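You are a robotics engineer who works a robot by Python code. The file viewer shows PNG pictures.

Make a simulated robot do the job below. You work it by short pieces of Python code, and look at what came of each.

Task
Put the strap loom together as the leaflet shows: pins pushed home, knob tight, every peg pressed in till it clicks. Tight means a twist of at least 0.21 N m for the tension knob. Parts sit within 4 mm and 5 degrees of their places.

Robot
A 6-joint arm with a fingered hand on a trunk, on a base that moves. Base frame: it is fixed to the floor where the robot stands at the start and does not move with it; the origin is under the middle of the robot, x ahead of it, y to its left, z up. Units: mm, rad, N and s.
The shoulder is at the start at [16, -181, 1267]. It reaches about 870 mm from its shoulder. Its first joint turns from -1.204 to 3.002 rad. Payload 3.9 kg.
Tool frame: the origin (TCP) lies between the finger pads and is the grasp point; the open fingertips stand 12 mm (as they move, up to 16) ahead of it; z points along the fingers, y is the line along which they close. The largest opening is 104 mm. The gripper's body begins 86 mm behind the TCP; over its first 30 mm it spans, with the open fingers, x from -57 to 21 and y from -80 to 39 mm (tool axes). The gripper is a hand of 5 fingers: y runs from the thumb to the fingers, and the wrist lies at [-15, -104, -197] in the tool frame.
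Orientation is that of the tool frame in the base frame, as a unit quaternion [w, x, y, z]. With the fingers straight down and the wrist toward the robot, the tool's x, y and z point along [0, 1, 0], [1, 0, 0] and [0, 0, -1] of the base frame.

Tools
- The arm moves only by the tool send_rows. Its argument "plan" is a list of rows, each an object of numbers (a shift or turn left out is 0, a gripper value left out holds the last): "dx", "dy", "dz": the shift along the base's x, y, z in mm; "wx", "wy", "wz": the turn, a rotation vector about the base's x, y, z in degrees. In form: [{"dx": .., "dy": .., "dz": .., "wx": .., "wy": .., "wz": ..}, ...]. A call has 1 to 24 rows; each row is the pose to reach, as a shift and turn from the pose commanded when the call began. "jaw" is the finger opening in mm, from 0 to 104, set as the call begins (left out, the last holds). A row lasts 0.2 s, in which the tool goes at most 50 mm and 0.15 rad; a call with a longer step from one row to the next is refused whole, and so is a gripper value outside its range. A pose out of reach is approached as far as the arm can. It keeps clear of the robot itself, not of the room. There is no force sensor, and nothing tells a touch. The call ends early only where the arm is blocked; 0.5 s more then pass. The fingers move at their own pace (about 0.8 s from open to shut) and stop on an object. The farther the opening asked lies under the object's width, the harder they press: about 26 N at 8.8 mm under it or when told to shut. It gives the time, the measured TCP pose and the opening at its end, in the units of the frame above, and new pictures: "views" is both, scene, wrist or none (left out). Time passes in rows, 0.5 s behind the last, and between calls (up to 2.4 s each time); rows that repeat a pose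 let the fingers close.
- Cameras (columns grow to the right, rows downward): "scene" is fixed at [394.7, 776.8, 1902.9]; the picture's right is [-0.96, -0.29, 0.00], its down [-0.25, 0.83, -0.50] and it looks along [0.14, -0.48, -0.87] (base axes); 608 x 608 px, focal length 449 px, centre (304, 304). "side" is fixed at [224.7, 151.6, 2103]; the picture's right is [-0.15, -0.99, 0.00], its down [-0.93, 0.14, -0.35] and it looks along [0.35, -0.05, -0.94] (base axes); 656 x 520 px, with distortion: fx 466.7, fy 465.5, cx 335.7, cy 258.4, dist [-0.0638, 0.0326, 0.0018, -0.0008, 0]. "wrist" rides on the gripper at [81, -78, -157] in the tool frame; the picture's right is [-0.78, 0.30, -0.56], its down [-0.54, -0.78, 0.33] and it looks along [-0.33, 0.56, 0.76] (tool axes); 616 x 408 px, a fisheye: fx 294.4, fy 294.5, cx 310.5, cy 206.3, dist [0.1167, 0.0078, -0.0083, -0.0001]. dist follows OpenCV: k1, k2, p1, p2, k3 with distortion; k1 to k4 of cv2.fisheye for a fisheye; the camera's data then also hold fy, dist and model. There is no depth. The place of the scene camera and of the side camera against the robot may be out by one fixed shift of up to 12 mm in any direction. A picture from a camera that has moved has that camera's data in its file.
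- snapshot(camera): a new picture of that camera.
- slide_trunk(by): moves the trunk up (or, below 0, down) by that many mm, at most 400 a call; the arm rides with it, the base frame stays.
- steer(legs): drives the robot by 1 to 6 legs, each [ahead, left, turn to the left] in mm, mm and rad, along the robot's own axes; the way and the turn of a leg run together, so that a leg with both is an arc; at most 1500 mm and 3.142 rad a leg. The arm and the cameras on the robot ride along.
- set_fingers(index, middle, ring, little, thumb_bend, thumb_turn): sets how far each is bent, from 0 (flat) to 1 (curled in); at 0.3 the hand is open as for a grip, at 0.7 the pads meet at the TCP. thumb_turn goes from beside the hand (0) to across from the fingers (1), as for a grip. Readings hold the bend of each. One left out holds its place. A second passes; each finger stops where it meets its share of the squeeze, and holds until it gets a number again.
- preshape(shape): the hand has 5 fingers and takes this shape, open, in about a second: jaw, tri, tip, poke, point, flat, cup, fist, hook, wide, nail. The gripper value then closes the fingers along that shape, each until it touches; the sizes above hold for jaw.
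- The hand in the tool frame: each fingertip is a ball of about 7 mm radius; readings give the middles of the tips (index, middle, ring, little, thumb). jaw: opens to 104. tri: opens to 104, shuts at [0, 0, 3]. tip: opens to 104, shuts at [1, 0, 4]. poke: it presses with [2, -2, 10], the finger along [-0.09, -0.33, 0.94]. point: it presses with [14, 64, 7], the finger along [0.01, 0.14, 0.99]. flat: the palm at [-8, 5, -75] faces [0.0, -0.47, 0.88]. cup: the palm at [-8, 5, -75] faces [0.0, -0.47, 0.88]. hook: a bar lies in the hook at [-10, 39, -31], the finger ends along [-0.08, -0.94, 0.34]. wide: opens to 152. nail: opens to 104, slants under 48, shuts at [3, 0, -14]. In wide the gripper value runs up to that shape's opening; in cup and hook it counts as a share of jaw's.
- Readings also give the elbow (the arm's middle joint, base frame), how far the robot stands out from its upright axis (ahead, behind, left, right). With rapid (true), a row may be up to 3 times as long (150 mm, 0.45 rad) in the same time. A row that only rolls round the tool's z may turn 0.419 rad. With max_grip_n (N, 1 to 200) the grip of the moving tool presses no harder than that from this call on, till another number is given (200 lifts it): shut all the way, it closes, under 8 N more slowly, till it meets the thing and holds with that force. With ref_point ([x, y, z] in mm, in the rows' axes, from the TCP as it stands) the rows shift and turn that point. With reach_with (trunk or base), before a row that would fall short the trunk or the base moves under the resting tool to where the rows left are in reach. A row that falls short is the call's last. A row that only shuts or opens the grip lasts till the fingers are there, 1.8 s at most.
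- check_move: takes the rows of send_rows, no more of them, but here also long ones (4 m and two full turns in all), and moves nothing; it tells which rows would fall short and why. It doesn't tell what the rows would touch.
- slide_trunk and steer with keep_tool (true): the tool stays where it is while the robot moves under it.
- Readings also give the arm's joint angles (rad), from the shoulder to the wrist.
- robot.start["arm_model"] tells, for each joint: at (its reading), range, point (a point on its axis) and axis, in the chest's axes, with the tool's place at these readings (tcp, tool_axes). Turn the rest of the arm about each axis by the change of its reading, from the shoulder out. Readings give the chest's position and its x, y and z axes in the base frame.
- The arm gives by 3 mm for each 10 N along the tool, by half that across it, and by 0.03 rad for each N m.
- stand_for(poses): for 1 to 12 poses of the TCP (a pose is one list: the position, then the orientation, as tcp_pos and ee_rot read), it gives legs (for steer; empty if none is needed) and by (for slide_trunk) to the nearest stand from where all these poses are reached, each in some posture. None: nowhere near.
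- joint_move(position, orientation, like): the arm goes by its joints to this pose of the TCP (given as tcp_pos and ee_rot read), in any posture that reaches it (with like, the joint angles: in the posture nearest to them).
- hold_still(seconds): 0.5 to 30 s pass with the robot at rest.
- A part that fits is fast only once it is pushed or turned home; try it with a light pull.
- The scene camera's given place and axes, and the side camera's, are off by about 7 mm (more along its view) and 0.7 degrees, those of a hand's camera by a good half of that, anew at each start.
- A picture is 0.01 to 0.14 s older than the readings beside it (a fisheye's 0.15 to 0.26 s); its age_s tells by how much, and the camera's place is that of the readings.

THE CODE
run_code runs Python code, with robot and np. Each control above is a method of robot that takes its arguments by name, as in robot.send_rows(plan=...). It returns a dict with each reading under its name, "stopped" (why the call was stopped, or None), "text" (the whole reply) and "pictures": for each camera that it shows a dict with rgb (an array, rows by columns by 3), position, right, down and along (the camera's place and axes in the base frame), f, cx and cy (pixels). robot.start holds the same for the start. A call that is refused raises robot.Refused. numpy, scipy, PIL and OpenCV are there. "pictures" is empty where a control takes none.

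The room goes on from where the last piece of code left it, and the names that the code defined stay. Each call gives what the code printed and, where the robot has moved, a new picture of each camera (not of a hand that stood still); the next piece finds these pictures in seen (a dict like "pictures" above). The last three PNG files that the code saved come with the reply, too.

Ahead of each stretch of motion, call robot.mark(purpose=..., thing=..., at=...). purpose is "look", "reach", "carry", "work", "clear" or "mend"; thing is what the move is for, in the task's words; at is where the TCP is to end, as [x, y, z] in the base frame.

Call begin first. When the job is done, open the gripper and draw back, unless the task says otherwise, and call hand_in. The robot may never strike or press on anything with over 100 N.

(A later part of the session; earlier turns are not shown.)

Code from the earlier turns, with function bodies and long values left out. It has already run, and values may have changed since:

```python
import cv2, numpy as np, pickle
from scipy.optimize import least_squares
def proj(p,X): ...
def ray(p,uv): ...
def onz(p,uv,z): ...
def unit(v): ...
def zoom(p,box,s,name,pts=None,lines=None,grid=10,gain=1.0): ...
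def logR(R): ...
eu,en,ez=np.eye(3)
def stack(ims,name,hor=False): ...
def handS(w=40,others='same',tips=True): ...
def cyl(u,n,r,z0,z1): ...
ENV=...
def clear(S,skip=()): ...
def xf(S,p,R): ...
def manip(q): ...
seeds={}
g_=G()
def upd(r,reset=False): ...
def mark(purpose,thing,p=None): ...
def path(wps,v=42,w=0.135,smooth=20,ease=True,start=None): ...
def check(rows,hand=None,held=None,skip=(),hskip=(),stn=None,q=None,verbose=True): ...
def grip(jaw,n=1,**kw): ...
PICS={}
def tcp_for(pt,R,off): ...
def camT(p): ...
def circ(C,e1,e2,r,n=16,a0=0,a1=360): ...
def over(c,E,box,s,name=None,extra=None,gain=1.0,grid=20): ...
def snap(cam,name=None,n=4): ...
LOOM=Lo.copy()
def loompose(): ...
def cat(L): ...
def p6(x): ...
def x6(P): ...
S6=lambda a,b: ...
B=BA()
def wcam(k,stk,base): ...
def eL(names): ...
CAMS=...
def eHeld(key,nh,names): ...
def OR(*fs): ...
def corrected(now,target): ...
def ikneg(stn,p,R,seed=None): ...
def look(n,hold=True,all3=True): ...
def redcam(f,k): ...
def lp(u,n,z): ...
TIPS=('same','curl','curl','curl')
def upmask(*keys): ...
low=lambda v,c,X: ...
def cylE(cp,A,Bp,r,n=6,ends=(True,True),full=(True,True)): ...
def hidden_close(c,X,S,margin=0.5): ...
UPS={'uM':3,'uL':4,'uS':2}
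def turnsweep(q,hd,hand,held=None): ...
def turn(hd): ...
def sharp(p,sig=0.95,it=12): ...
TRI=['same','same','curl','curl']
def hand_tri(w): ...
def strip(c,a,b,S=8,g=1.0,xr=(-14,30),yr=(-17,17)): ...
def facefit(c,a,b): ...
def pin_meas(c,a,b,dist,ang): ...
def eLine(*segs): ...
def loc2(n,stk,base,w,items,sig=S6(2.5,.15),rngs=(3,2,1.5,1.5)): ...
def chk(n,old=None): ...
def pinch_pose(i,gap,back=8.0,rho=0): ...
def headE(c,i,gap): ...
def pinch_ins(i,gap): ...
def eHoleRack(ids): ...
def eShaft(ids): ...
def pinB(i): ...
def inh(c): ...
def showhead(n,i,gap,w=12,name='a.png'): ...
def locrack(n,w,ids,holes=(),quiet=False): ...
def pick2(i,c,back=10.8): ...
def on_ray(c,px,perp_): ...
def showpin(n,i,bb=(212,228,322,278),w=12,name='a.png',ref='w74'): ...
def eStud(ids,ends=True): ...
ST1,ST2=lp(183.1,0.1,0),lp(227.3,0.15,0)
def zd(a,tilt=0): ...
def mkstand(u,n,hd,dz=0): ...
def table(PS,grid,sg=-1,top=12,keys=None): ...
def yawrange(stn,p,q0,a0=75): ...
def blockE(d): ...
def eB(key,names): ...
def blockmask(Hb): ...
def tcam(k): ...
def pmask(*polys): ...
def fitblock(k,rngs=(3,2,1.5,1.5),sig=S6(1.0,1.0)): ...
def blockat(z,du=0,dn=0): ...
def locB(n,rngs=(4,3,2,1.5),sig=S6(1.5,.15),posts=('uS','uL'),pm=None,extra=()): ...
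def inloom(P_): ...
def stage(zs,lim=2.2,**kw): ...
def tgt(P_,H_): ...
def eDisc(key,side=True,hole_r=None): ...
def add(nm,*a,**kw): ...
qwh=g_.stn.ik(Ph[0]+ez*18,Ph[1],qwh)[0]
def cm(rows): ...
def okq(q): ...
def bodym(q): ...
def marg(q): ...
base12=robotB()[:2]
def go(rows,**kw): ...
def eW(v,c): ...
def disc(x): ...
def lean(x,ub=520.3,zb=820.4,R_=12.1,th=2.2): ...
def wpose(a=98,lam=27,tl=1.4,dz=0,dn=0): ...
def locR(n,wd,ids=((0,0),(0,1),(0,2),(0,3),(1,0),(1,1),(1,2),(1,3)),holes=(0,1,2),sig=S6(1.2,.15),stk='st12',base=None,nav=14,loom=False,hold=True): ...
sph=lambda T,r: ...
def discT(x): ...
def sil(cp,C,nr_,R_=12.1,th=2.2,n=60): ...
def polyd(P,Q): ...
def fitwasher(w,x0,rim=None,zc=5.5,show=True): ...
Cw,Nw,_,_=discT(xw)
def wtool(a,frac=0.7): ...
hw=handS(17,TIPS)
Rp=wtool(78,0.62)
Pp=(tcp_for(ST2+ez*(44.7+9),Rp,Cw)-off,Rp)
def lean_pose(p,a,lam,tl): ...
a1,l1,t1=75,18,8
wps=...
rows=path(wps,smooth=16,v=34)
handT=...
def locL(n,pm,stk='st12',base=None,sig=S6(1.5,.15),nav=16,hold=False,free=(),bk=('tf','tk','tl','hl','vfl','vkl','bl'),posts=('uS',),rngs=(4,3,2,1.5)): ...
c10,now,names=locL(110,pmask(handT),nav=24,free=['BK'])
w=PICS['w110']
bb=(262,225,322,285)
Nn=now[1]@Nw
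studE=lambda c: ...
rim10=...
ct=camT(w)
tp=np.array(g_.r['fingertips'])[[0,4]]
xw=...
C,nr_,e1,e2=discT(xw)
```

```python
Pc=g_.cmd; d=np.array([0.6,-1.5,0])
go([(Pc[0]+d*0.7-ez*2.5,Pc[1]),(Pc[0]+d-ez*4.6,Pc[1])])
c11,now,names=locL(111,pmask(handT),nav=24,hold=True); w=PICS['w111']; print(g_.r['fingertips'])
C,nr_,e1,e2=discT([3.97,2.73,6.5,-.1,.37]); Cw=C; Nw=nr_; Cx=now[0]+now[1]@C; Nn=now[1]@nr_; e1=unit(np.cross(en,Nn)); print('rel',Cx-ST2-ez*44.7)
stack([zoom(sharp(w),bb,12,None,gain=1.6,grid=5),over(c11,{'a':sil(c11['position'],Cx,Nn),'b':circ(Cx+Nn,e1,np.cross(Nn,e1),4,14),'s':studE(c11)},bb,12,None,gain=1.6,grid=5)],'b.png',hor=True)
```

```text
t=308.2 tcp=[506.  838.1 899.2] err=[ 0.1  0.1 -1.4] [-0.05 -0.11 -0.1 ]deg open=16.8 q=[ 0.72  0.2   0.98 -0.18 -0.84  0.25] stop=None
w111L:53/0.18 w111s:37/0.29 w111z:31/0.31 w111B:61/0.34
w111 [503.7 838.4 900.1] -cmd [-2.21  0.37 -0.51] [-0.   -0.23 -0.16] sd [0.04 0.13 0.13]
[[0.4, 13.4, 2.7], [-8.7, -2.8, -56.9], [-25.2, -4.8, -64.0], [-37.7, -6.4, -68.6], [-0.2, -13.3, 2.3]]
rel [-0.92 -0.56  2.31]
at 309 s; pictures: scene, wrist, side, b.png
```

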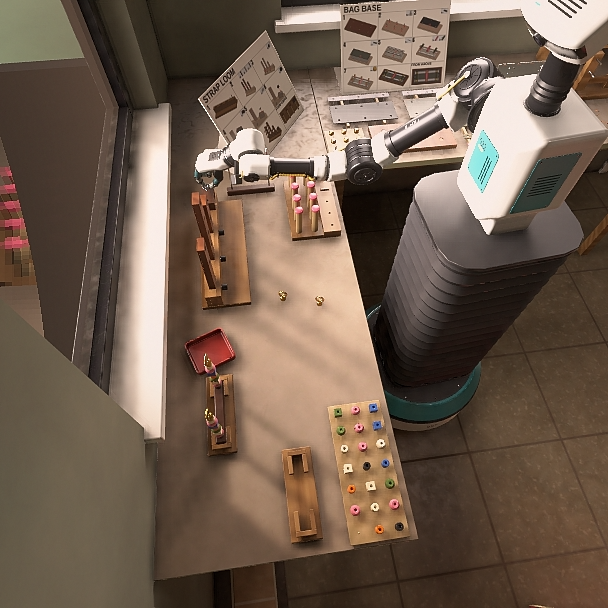

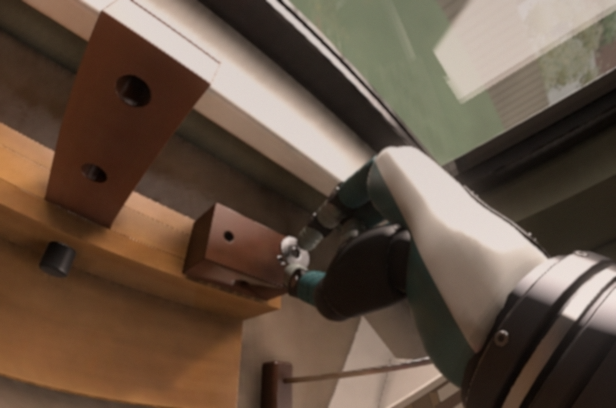

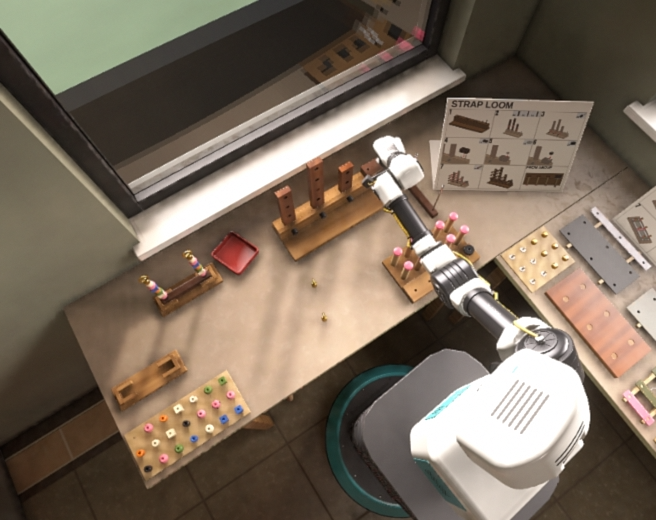

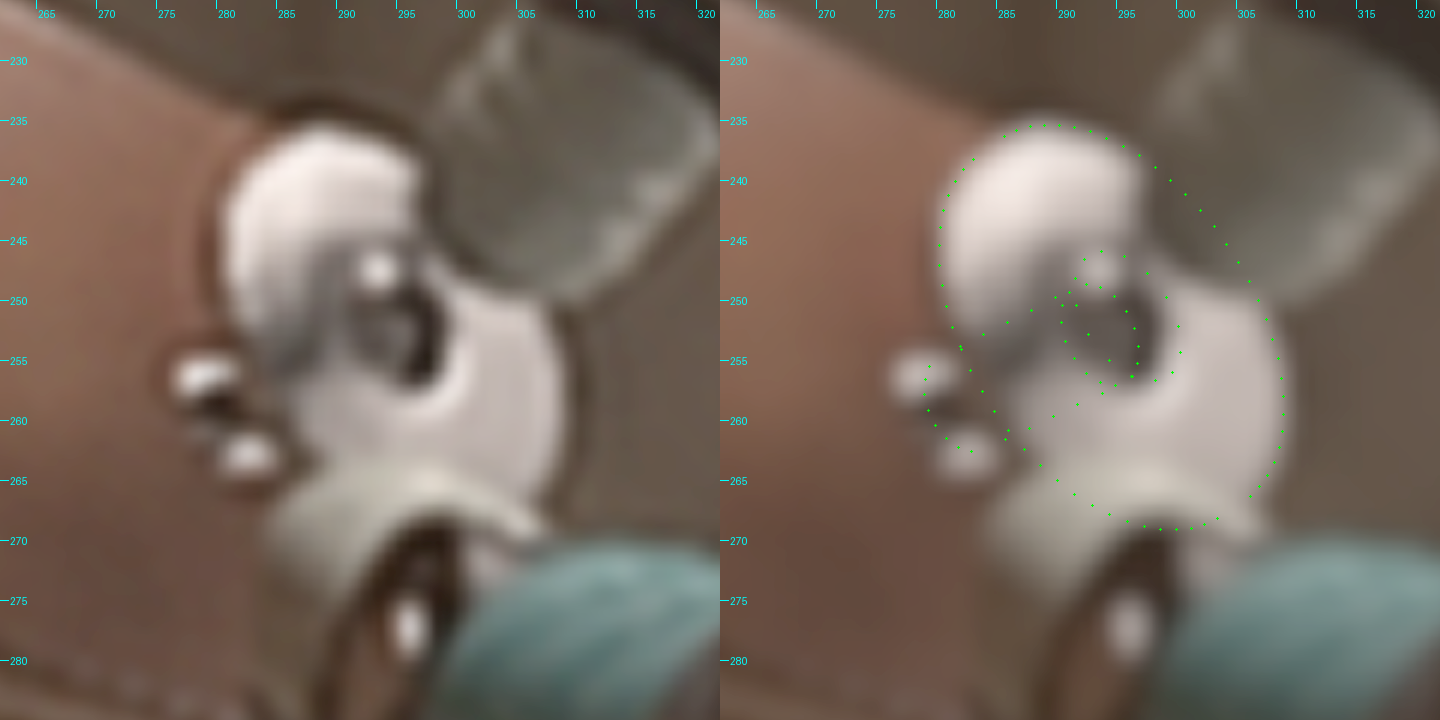

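```python
Pc=g_.cmd; d=np.array([0.55,0.35,0])
go([(Pc[0]+d-ez*1.3,Pc[1]),(Pc[0]+d-ez*3,Pc[1]),(Pc[0]+d-ez*4.6,Pc[1]),(Pc[0]+d-ez*6.2,Pc[1])])
c12,now,names=locL(112,pmask(handT),nav=24,hold=True); w=PICS['w112']; print(g_.r['fingertips'])
Cx=now[0]+now[1]@Cw; print('rel',Cx-ST2-ez*44.7)
stack([zoom(sharp(w),bb,12,None,gain=1.6,grid=5),over(c12,{'a':sil(c12['position'],Cx,Nn),'s':studE(c12)},bb,12,None,gain=1.6,grid=5)],'b.png',hor=True)
```

```text
t=309.8 tcp=[507.  838.3 893.8] err=[ 0.5 -0.1 -0.6] [-0.05 -0.11 -0.1 ]deg open=16.7 q=[ 0.72  0.2   0.96 -0.18 -0.82  0.26] stop=None
w112L:52/0.21 w112s:37/0.32 w112z:31/0.30 w112B:59/0.30
w112 [504.6 838.3 894.2] -cmd [-1.85 -0.08 -0.15] [ 0.02 -0.23 -0.13] sd [0.04 0.13 0.12]
[[0.6, 13.3, 3.9], [-8.7, -2.8, -56.9], [-25.2, -4.8, -64.0], [-37.7, -6.4, -68.6], [0.4, -11.9, 1.9]]
rel [-0.02 -0.66 -3.54]
at 310 s; pictures: scene, wrist, side, b.png
```

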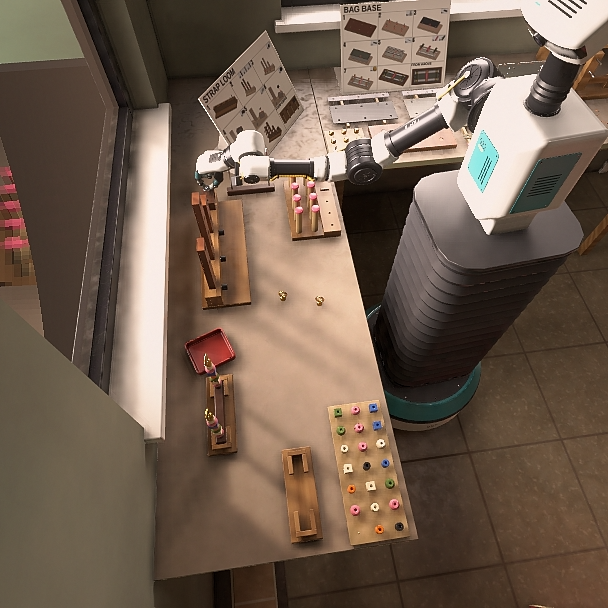

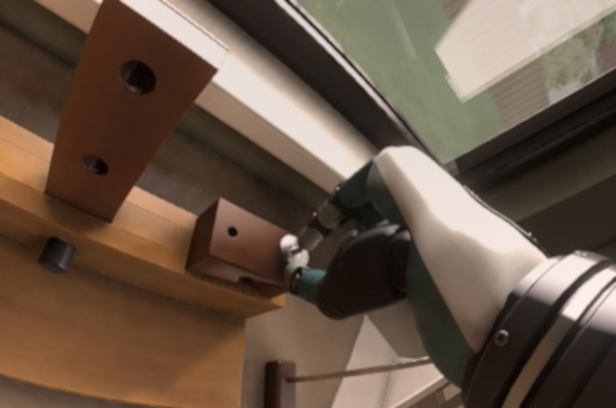

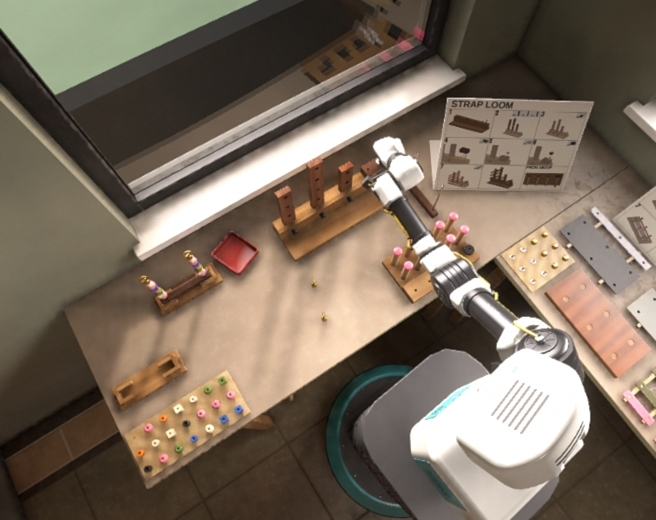

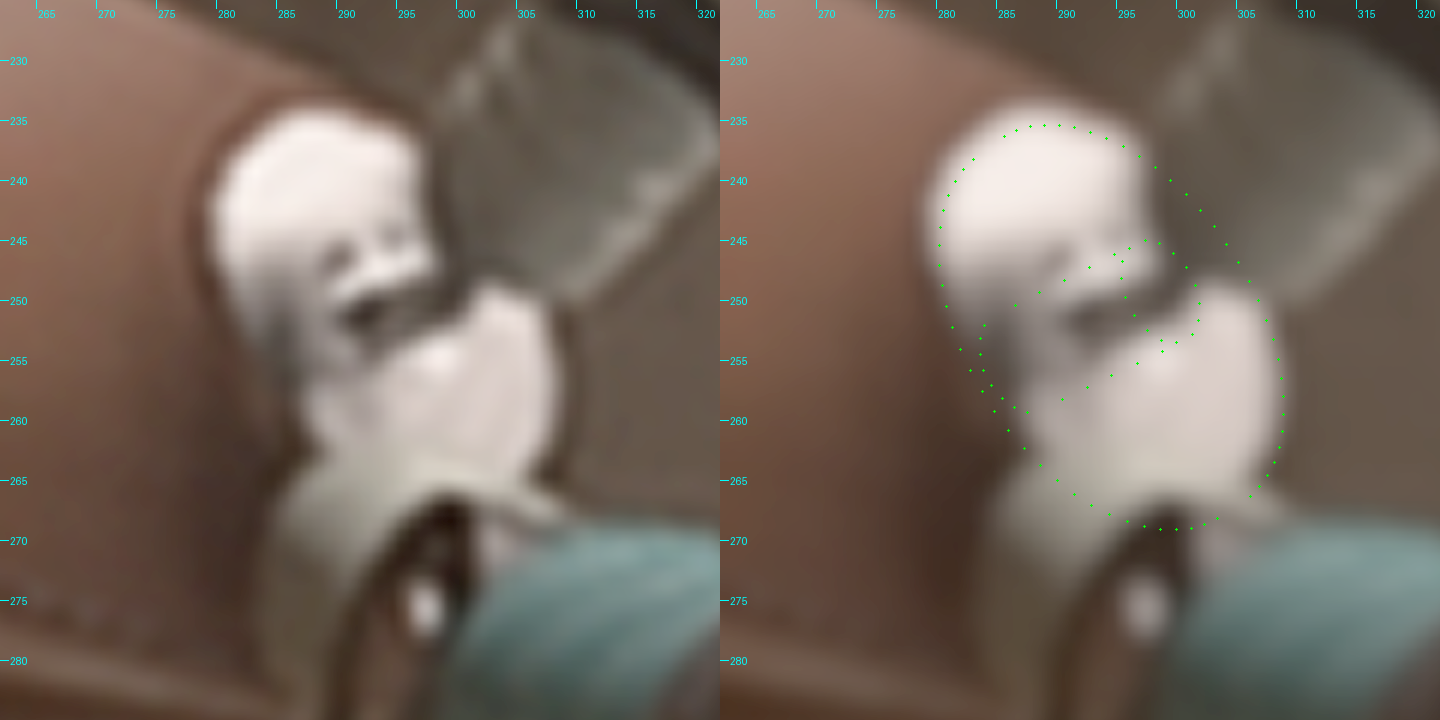

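```python
Pc=g_.cmd; mark('clear','washer',Pc[0]+[0,-15,45])
go([Pc,Pc],jaw=34,max_grip_n=200)
w=snap('wrist','w113',n=6)
zoom(w,(245,215,335,305),9,'b.png',gain=1.6,grid=10)
```

```text
t=312.1 tcp=[506.7 838.5 893.6] err=[ 0.3  0.1 -0.8] [-0.05 -0.11 -0.1 ]deg open=33.8 q=[ 0.72  0.2   0.96 -0.18 -0.82  0.26] stop=None
at 312 s; pictures: scene, wrist, side, b.png
```

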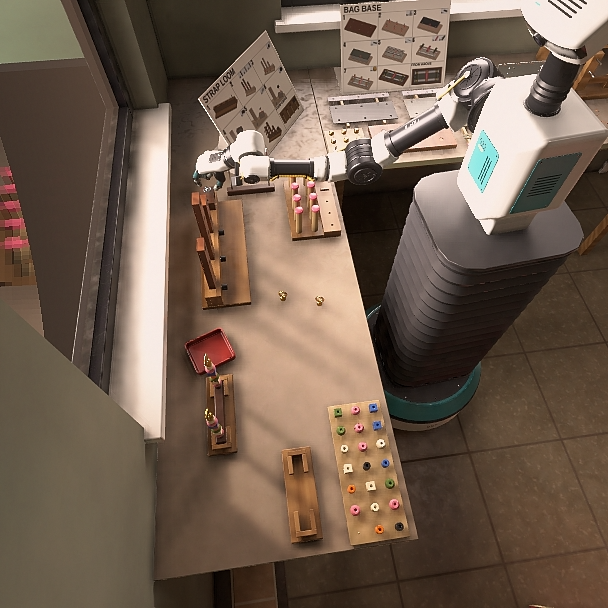

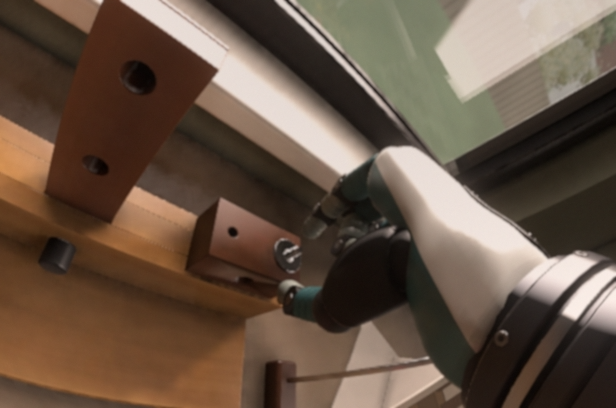

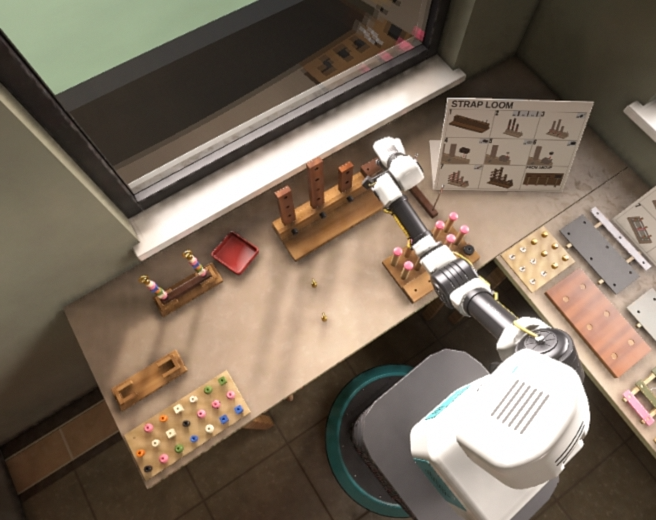

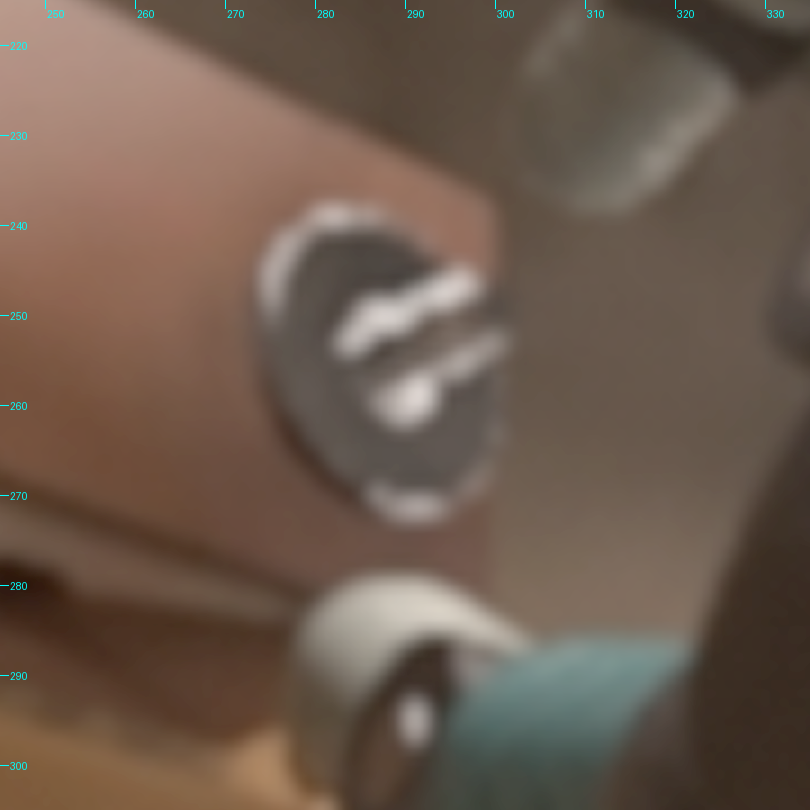

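```python
ENV.pop('washer'); ENV['washer']=cyl(ST2[0],ST2[1],12,880,882.3)
KNB=np.array([577.0,480.0,826.5]); GK=np.array([0.0,-1.0,3.7]); off=np.array([-2.8,0.6,0.8]); ht=hand_tri(46)
for a in(5,12,20,28,36):
    P_=(tcp_for(KNB+[0,0,-5.5],zd(a),GK),zd(a)); s=''
    for dz in(0,40,80):
        q=ikneg(g_.stn,P_[0]-off+[0,0,dz],P_[1],qwh); s+=' | none' if q is None else ' | %.2f %d %s'%(marg(q),manip(q),clear(xf(ht,P_[0]+[0,0,dz],P_[1]),('rack','knob'))[:2])
    print(a,s)
Rk=zd(20); Pk=(tcp_for(KNB+[0,0,-5.5],Rk,GK)-off,Rk)
Pab=(np.array([570,490,936.]),zd(30,7))
rows=path([(g_.cmd[0]+[0,-3,36],g_.cmd[1]),(np.array([490,760,938.]),Rp),(np.array([500,620,945.]),zd(52,9)),Pab],smooth=22,v=46); c_=check(rows,handS(34,TIPS),skip=('stud2','block','washer')); print(cm(rows)[:200],clear(xf(hand_tri(104),*Pab)))
r2=path([(Pk[0]+[-2,-7,85],zd(23,5)),(Pk[0]+[0,-2,40],Rk),(Pk[0]+[0,0,22],Rk)],start=Pab,smooth=12,v=36); check(r2,ht,q=c_['q']); print(cm(rows+r2)[:200])
```

```text
5  | 0.24 -74 (15.1, 'wbar') | 0.11 -60 (25.6, 'pgh03') | none
12  | 0.31 -71 (15.6, 'pgh04') | 0.19 -56 (27.9, 'pgh04') | 0.07 -42 (26.8, 'pgh04')
20  | 0.40 -67 (14.4, 'pgh04') | 0.28 -51 (23.4, 'pgh04') | 0.17 -35 (22.6, 'pgh04')
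28  | 0.49 -63 (11.3, 'pgh04') | 0.39 -45 (18.6, 'pgh04') | 0.28 -25 (18.3, 'pgh04')
36  | 0.48 -58 (8.1, 'pgh04') | 0.36 -37 (13.7, 'pgh04') | none
rows=10 ikerr=0.0 marg=0.22 sv=-99..-35 dq=0.28 arm=(78.8, 'pgh01', 1) hand=(24.5, 'wire2', 82, 4) held=(1000000000.0,) qend=[-0.23  0.66  2.27 -0.12 -1.79  1.35]
every row is in reach
fingertips at the last pose, as now bent (base frame): [[702.0, -330.0, 935.0], [669.0, -318.0, 983.0], [657.0, -329.0, 991.0], [647.0, -336.0, 997.0], [662.0, -302.0, 930.0]] (43.0, 'pgh04', 94)
rows=4 ikerr=0.0 marg=0.22 sv=-59..-37 dq=0.09 arm=(93.6, 'pgh01', 3) hand=(12.9, 'knob', 89, 3) held=(1000000000.0,) qend=[-0.24  0.55  2.04 -0.11 -1.67  1.47]
every row is in reach
fingertips at the last pose, as now bent (base frame): [[694.0, -347.0, 842.0], [668.0, -333.0, 894.0], [655.0, -343.0, 902.0], [645.0, -349.0, 909.0], [660.0, -312.0, 843.0]]
at 312 s; pictures: scene, wrist, side
```

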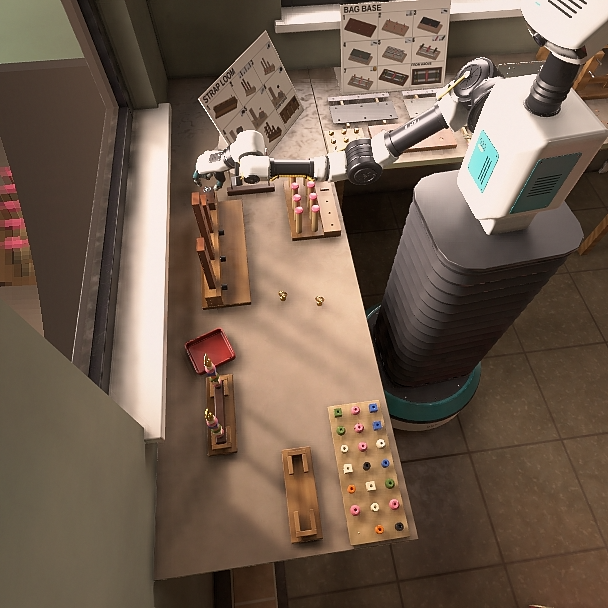

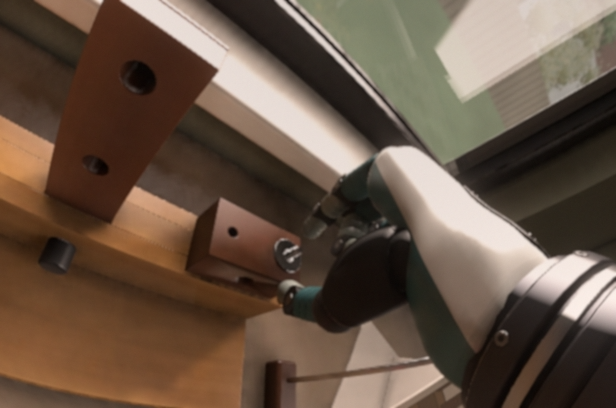

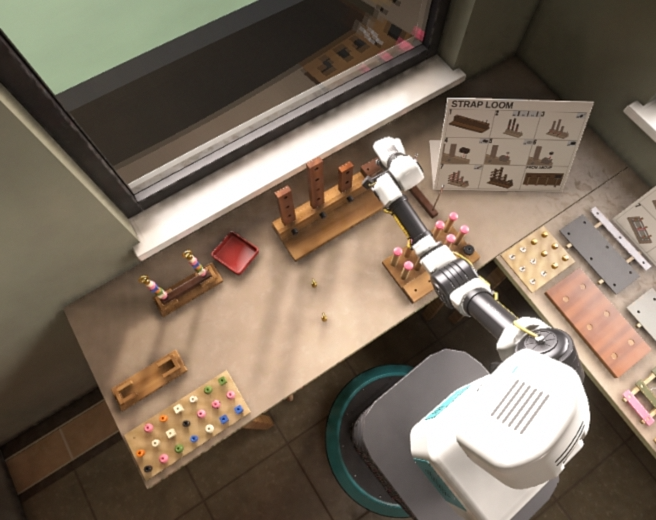

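```python
rows=path([(g_.cmd[0]+[0,-3,36],g_.cmd[1]),(np.array([482,760,938.]),Rp),(np.array([488,620,945.]),zd(52,9)),Pab],smooth=22,v=46); c_=check(rows,handS(34,TIPS),skip=('stud2','block','washer'))
mark('reach','tension knob',Pk[0]); go(rows)
upd(robot.preshape(shape='tri')); HOTH=TRI
r2=path([(Pk[0]+[-2,-7,85],zd(23,5)),(Pk[0]+[0,-2,40],Rk),(Pk[0]+[0,0,22],Rk)],smooth=12,v=32)
go(r2,jaw=46)
c14,now,names=locR(114,46,ids=((0,1),(0,2),(0,3),(0,4),(1,1),(1,2),(1,3),(1,4)),holes=(1,2),nav=20); w=PICS['w114']; print(g_.r['fingertips'])
B.draw(names,(0,0,400,408),2.2,'a.png',gain=1.2)
stack([zoom(sharp(w),(250,215,330,305),8,None,gain=1.6),over(c14,{'k':eDisc('knb',True,3)(B.v,c14)},(250,215,330,305),8,None,gain=1.6,grid=10)],'b.png',hor=True)
```

```text
rows=10 ikerr=0.0 marg=0.22 sv=-99..-35 dq=0.28 arm=(78.9, 'pgh01', 1) hand=(25.7, 'pgh03', 89, 7) held=(1000000000.0,) qend=[-0.23  0.66  2.27 -0.12 -1.79  1.35]
t=314.8 tcp=[567.1 489.4 934.3] err=[-2.9 -0.6 -1.7] [ 0.13 -0.07 -0.02]deg open=33.8 q=[-0.22  0.62  2.27 -0.16 -1.79  1.31] stop=None
t=317.9 tcp=[579.7 479.3 845.6] err=[-1.  -0.4 -0.3] [ 0.    0.   -0.34]deg open=45.8 q=[-0.23  0.53  2.04 -0.14 -1.68  1.46] stop=None
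w114P:43/0.40 w114O:12/0.71
w114 [577.5 478.6 845.8] -cmd [-3.27 -1.1  -0.09] [-0.31  0.2  -0.35] sd [0.15 0.17 0.26]
[[8.8, 29.8, 4.3], [-8.9, 30.2, 4.1], [-25.4, -6.7, -55.0], [-37.0, -8.3, -61.3], [0.2, -31.5, 2.9]]
at 318 s; pictures: scene, wrist, side, a.png, b.png
```

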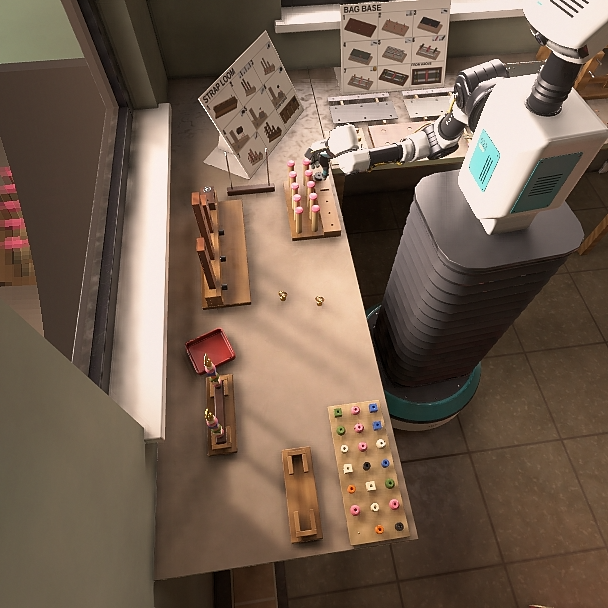

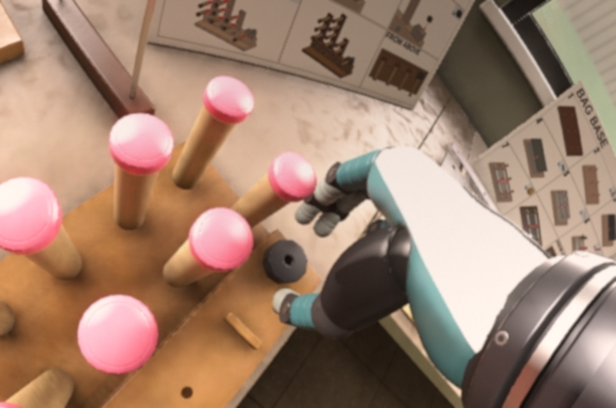

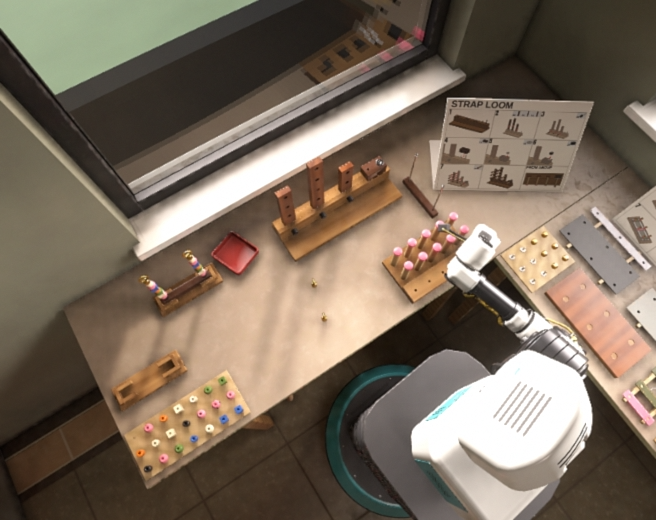

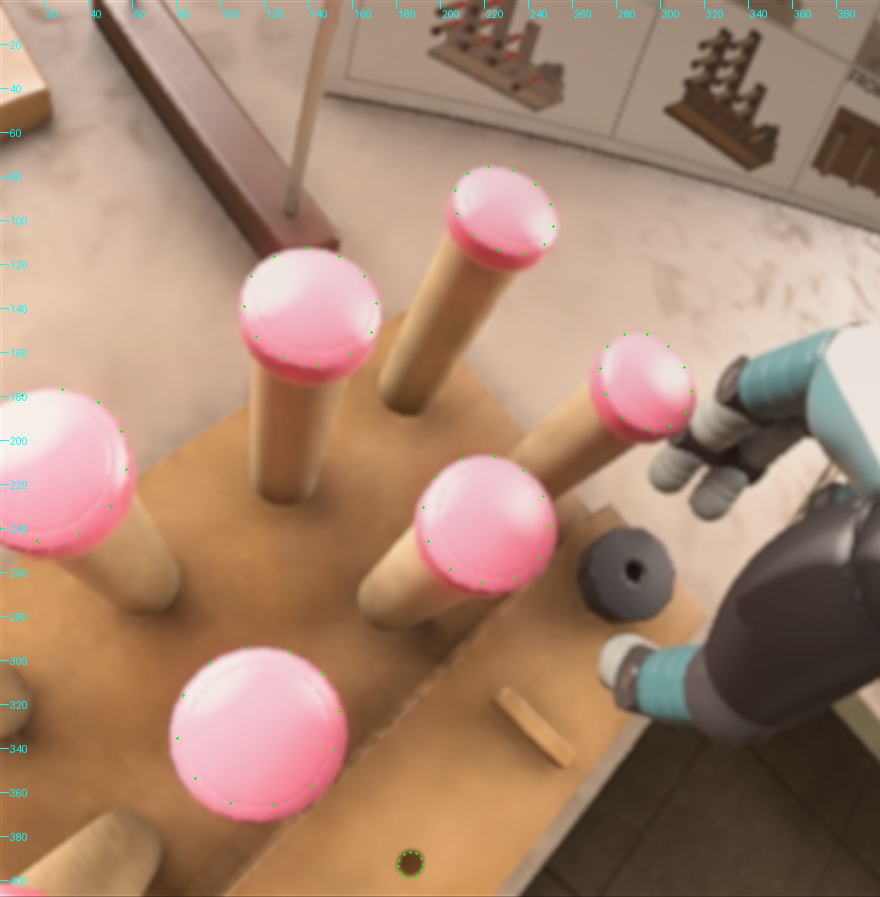

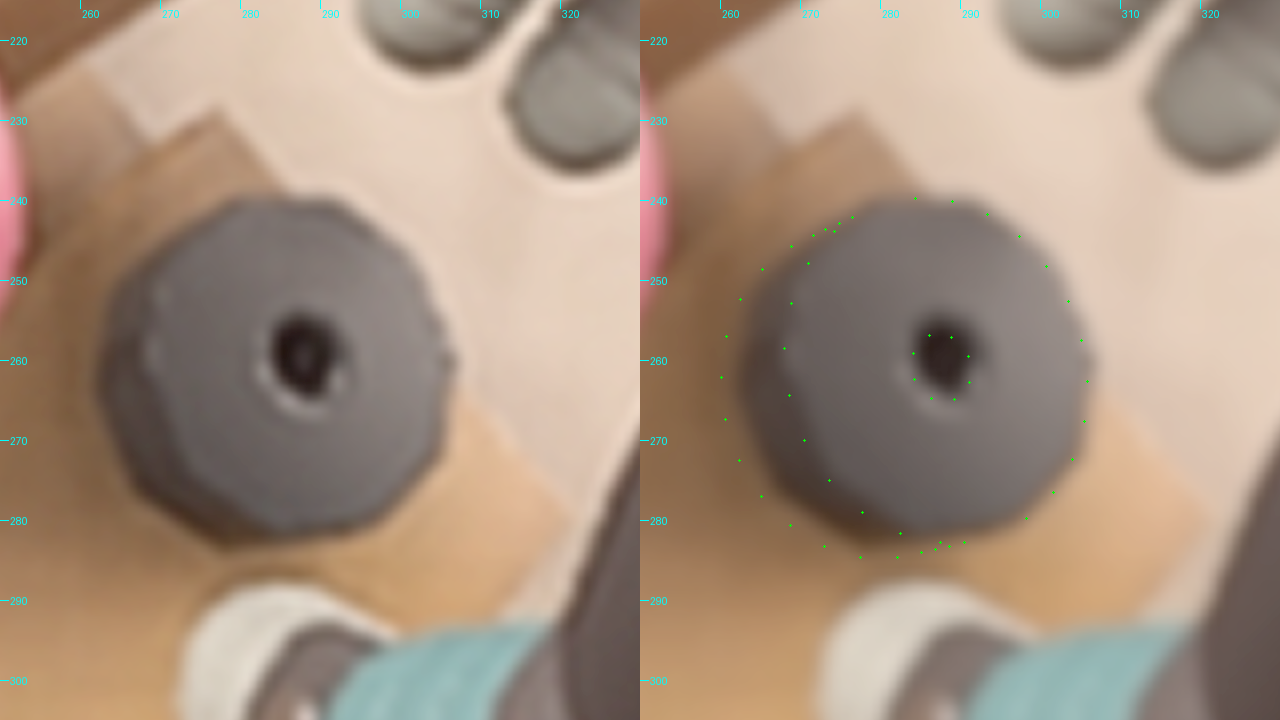

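```python
KT=onz(c14,(287.8,260.4),826.6); print(KT,now[1].T@(KT-now[0]))
Pg=corrected(now,(tcp_for(np.r_[KT[:2],821.4],Rk,[0,-1.4,3.9]),Rk)); Pc=g_.cmd
go([(Pc[0]+(Pg[0]-Pc[0])*t,Pg[1]) for t in(.4,.8,1)])
c15,now,names=locR(115,46,ids=((0,1),(0,2),(0,3),(0,4),(1,1),(1,2),(1,3),(1,4)),holes=(1,2)); w=PICS['w115']
print('knob top in tool',now[1].T@(KT-now[0]),'tips',np.array(g_.r['fingertips'])[[0,1,4]]@now[1].T+now[0])
over(c15,{'k':circ(KT,eu,en,15,24),'h':circ(KT,eu,en,3.5,10)},(255,205,345,305),8,'b.png',gain=1.6,grid=10)
```

```text
[577.46 479.78 826.6 ] [ 1.15  0.47 19.21]
t=319.4 tcp=[582.1 481.9 824. ] err=[ 0.1  0.6 -1.4] [ 0.13 -0.16 -0.07]deg open=45.8 q=[-0.23  0.49  1.97 -0.18 -1.6   1.45] stop=None
w115P:46/0.32 w115O:0/-1.00
w115 [579.6 481.2 824.7] -cmd [-2.45 -0.18 -0.73] [ 0.08 -0.31 -0.2 ] sd [0.2  0.22 0.25]
knob top in tool [-0.59 -2.46 -1.95] tips [[604.57 499.75 820.73]
 [611.04 483.27 820.87]
 [549.97 470.55 821.43]]
at 320 s; pictures: scene, wrist, side, b.png
```

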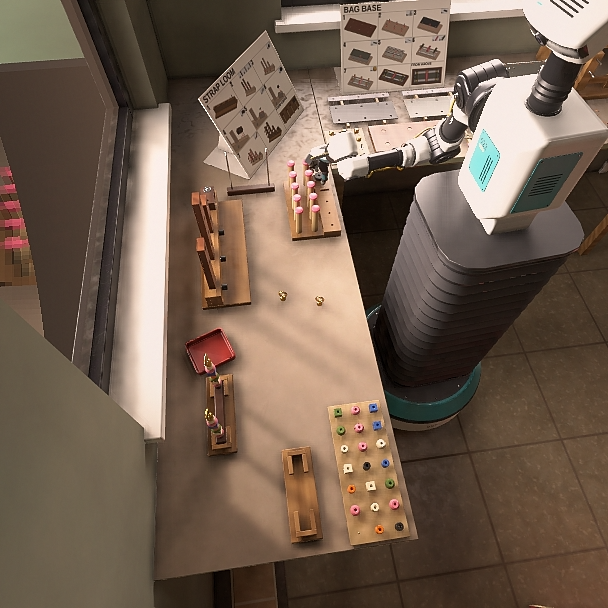

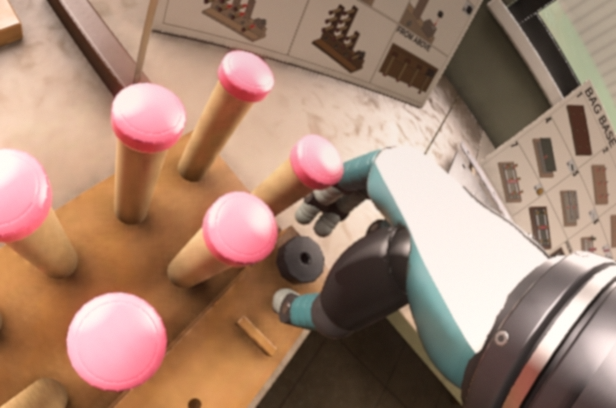

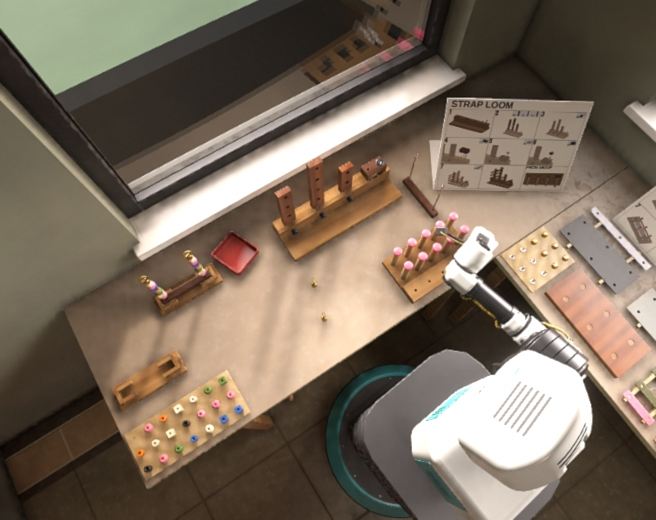

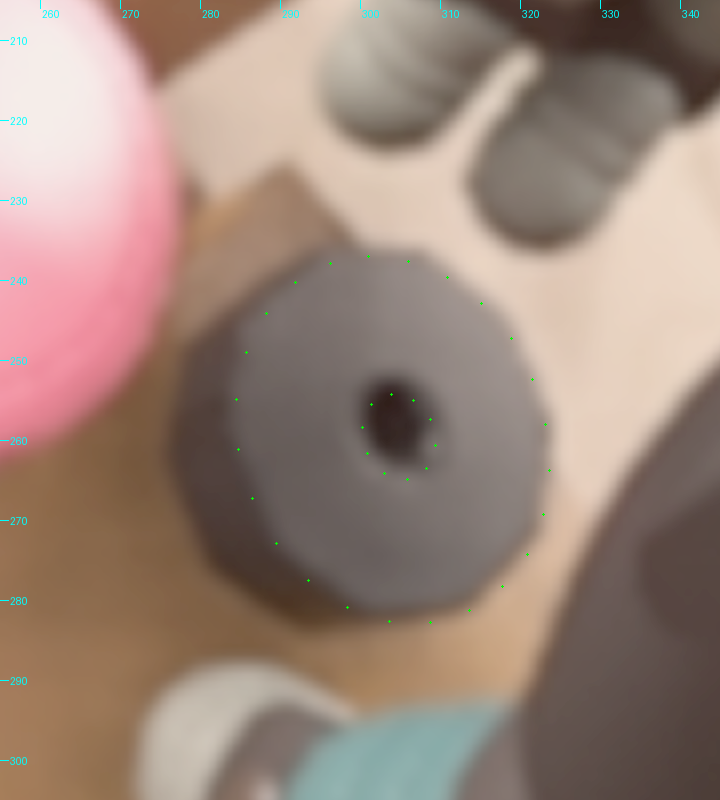

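```python
grip(0,max_grip_n=16); print(g_.r['fingertips'])
w=look(116,all3=False); w=snap('wrist','w116',n=16); ct=camT(w)
over(ct,{'k':circ(np.array([-0.4,-1.7,-1.9]),eu,en,15,24),'h':circ(np.array([-0.4,-1.7,-1.9]),eu,en,3.5,10)},(255,205,345,305),8,'b.png',gain=1.6,grid=10)
ENV.pop('knob'); hk=hand_tri(28); heldk=np.array([[-0.4+8*np.cos(t),-1.7+8*np.sin(t),5,7.2] for t in np.arange(8)*np.pi/4])
for s_ in[(167.6,125,24),(167.6,125,28),(167.6,125,32),(230,122,24),(230,122,28),(255,122,28)]:
    stn=mkstand(*s_,2); q=ikneg(stn,ST2+[0,0,50],zd(75),seeds[('k2',-1)]); print(s_,yawrange(stn,ST2+[0,0,50],q),q)
```

```text
t=321.2 tcp=[582.2 482.  824.3] err=[ 0.1  0.7 -1.1] [ 0.13 -0.27 -0.07]deg open=24.7 q=[-0.24  0.49  1.97 -0.18 -1.6   1.45] stop=None
[[8.8, 16.9, 4.2], [-9.2, 18.8, 2.8], [-23.6, -6.6, -56.7], [-35.2, -7.8, -62.7], [1.3, -19.3, 3.3]]
(167.6, 125, 24) [15, 125] [ 0.5   0.69  1.16  0.33 -1.13  0.46]
(167.6, 125, 28) [15, 130] [ 0.36  0.81  1.24  0.43 -1.11  0.57]
(167.6, 125, 32) [10, 135] [ 0.17  0.97  1.31  0.55 -1.05  0.72]
(230, 122, 24) [10, 140] [ 0.54  0.56  1.2   0.18 -1.2   0.51]
(230, 122, 28) [10, 145] [ 0.42  0.68  1.28  0.27 -1.2   0.61]
(255, 122, 28) [10, 145] [ 0.45  0.62  1.3   0.21 -1.23  0.62]
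at 322 s; pictures: scene, wrist, side, b.png
```

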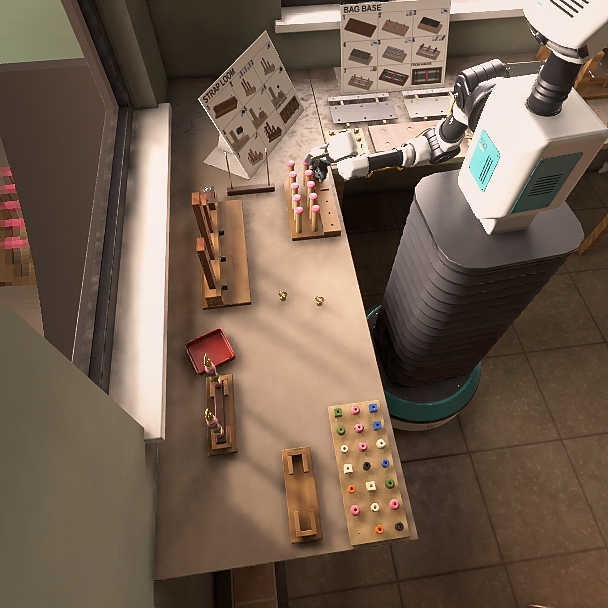

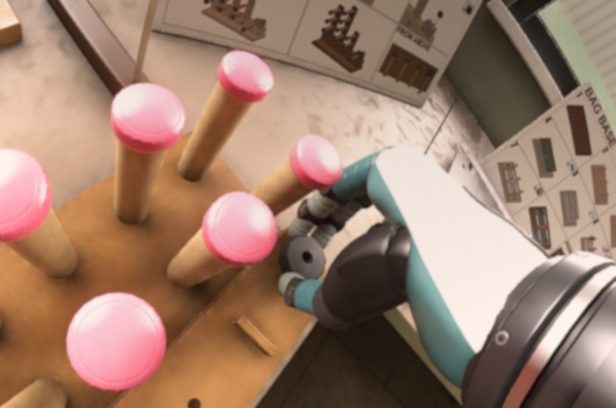

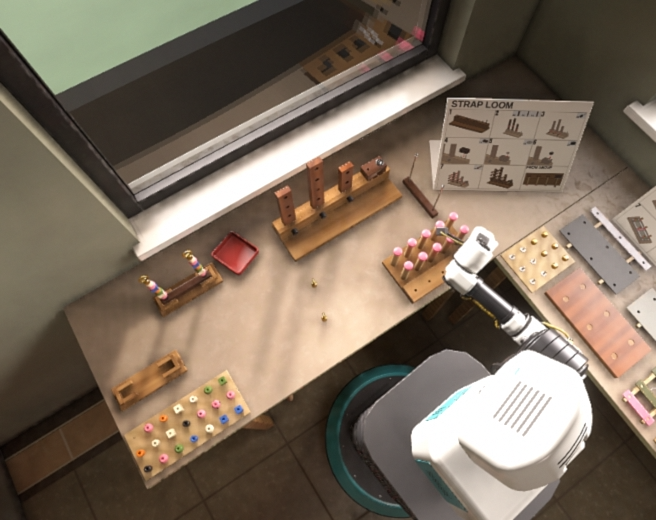

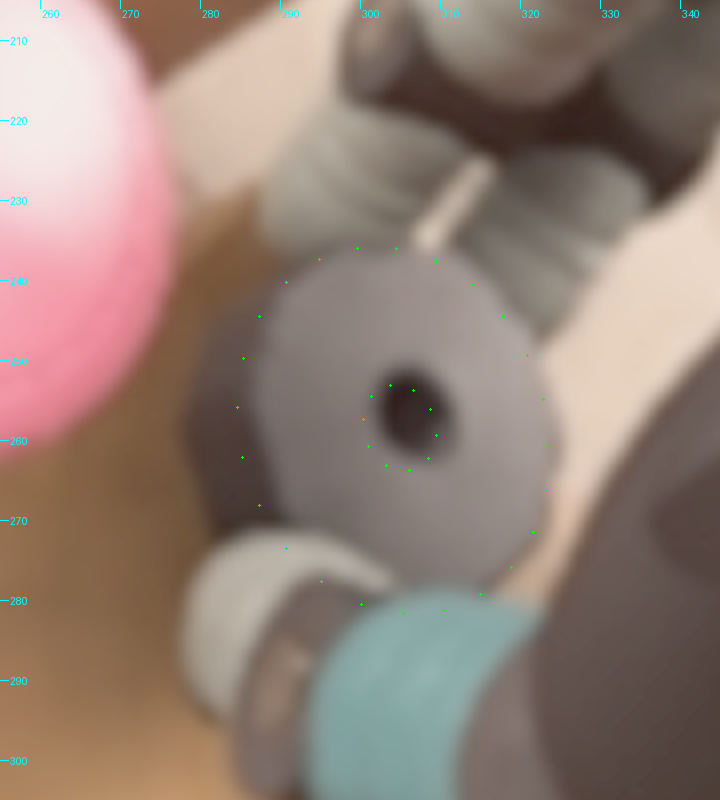

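```python
Pc=g_.cmd; Pab=(np.array([566,505,945.]),zd(40,6))
rows=path([(Pc[0]+[0,-2,40],Pc[1]),(Pc[0]+[-3,-6,88],zd(24,5)),Pab],smooth=14,v=38); c_=check(rows,hk,heldk,skip=('rack',)); print(turnsweep(c_['q'],28,hk,heldk))
mark('carry','tension knob',ST2+ez*55); go(rows)
turn(28); w=look(117)
w=snap('wrist','w117',n=24); ct=camT(w); print(g_.r['fingertips'])
stack([zoom(sharp(w),(265,215,340,295),9,None,gain=1.8,grid=5),zoom(sharp(PICS['w116']),(265,215,340,295),9,None,gain=1.8,grid=5)],'b.png',hor=True)
```

```text
rows=6 ikerr=0.0 marg=0.21 sv=-60..-22 dq=0.09 arm=(92.5, 'pgh01', 0) hand=(20.2, 'pgh04', 92, 3) held=(20.6, 'pgh04', 3) qend=[-0.3   0.85  2.3   0.06 -1.66  1.39]
(30.8, 'pgh03')
t=323.6 tcp=[565.5 505.8 945. ] err=[-0.5  0.8  0. ] [-0.22  0.12 -0.26]deg open=21.7 q=[-0.26  0.8   2.31  0.04 -1.69  1.34] stop=None
t=325.4 tcp=[389.5 628.1 945. ] err=[0. 0. 0.] [0. 0. 0.]deg open=22.3 q=[-0.27  0.8   2.31  0.04 -1.69  1.34] stop=None
robot [163.7 122.   27.5]
[[8.1, 15.8, 4.5], [-8.4, 17.5, 3.9], [-25.2, -4.2, -65.6], [-37.2, -5.6, -70.5], [-0.7, -20.1, 2.8]]
at 326 s; pictures: scene, wrist, side, b.png
```

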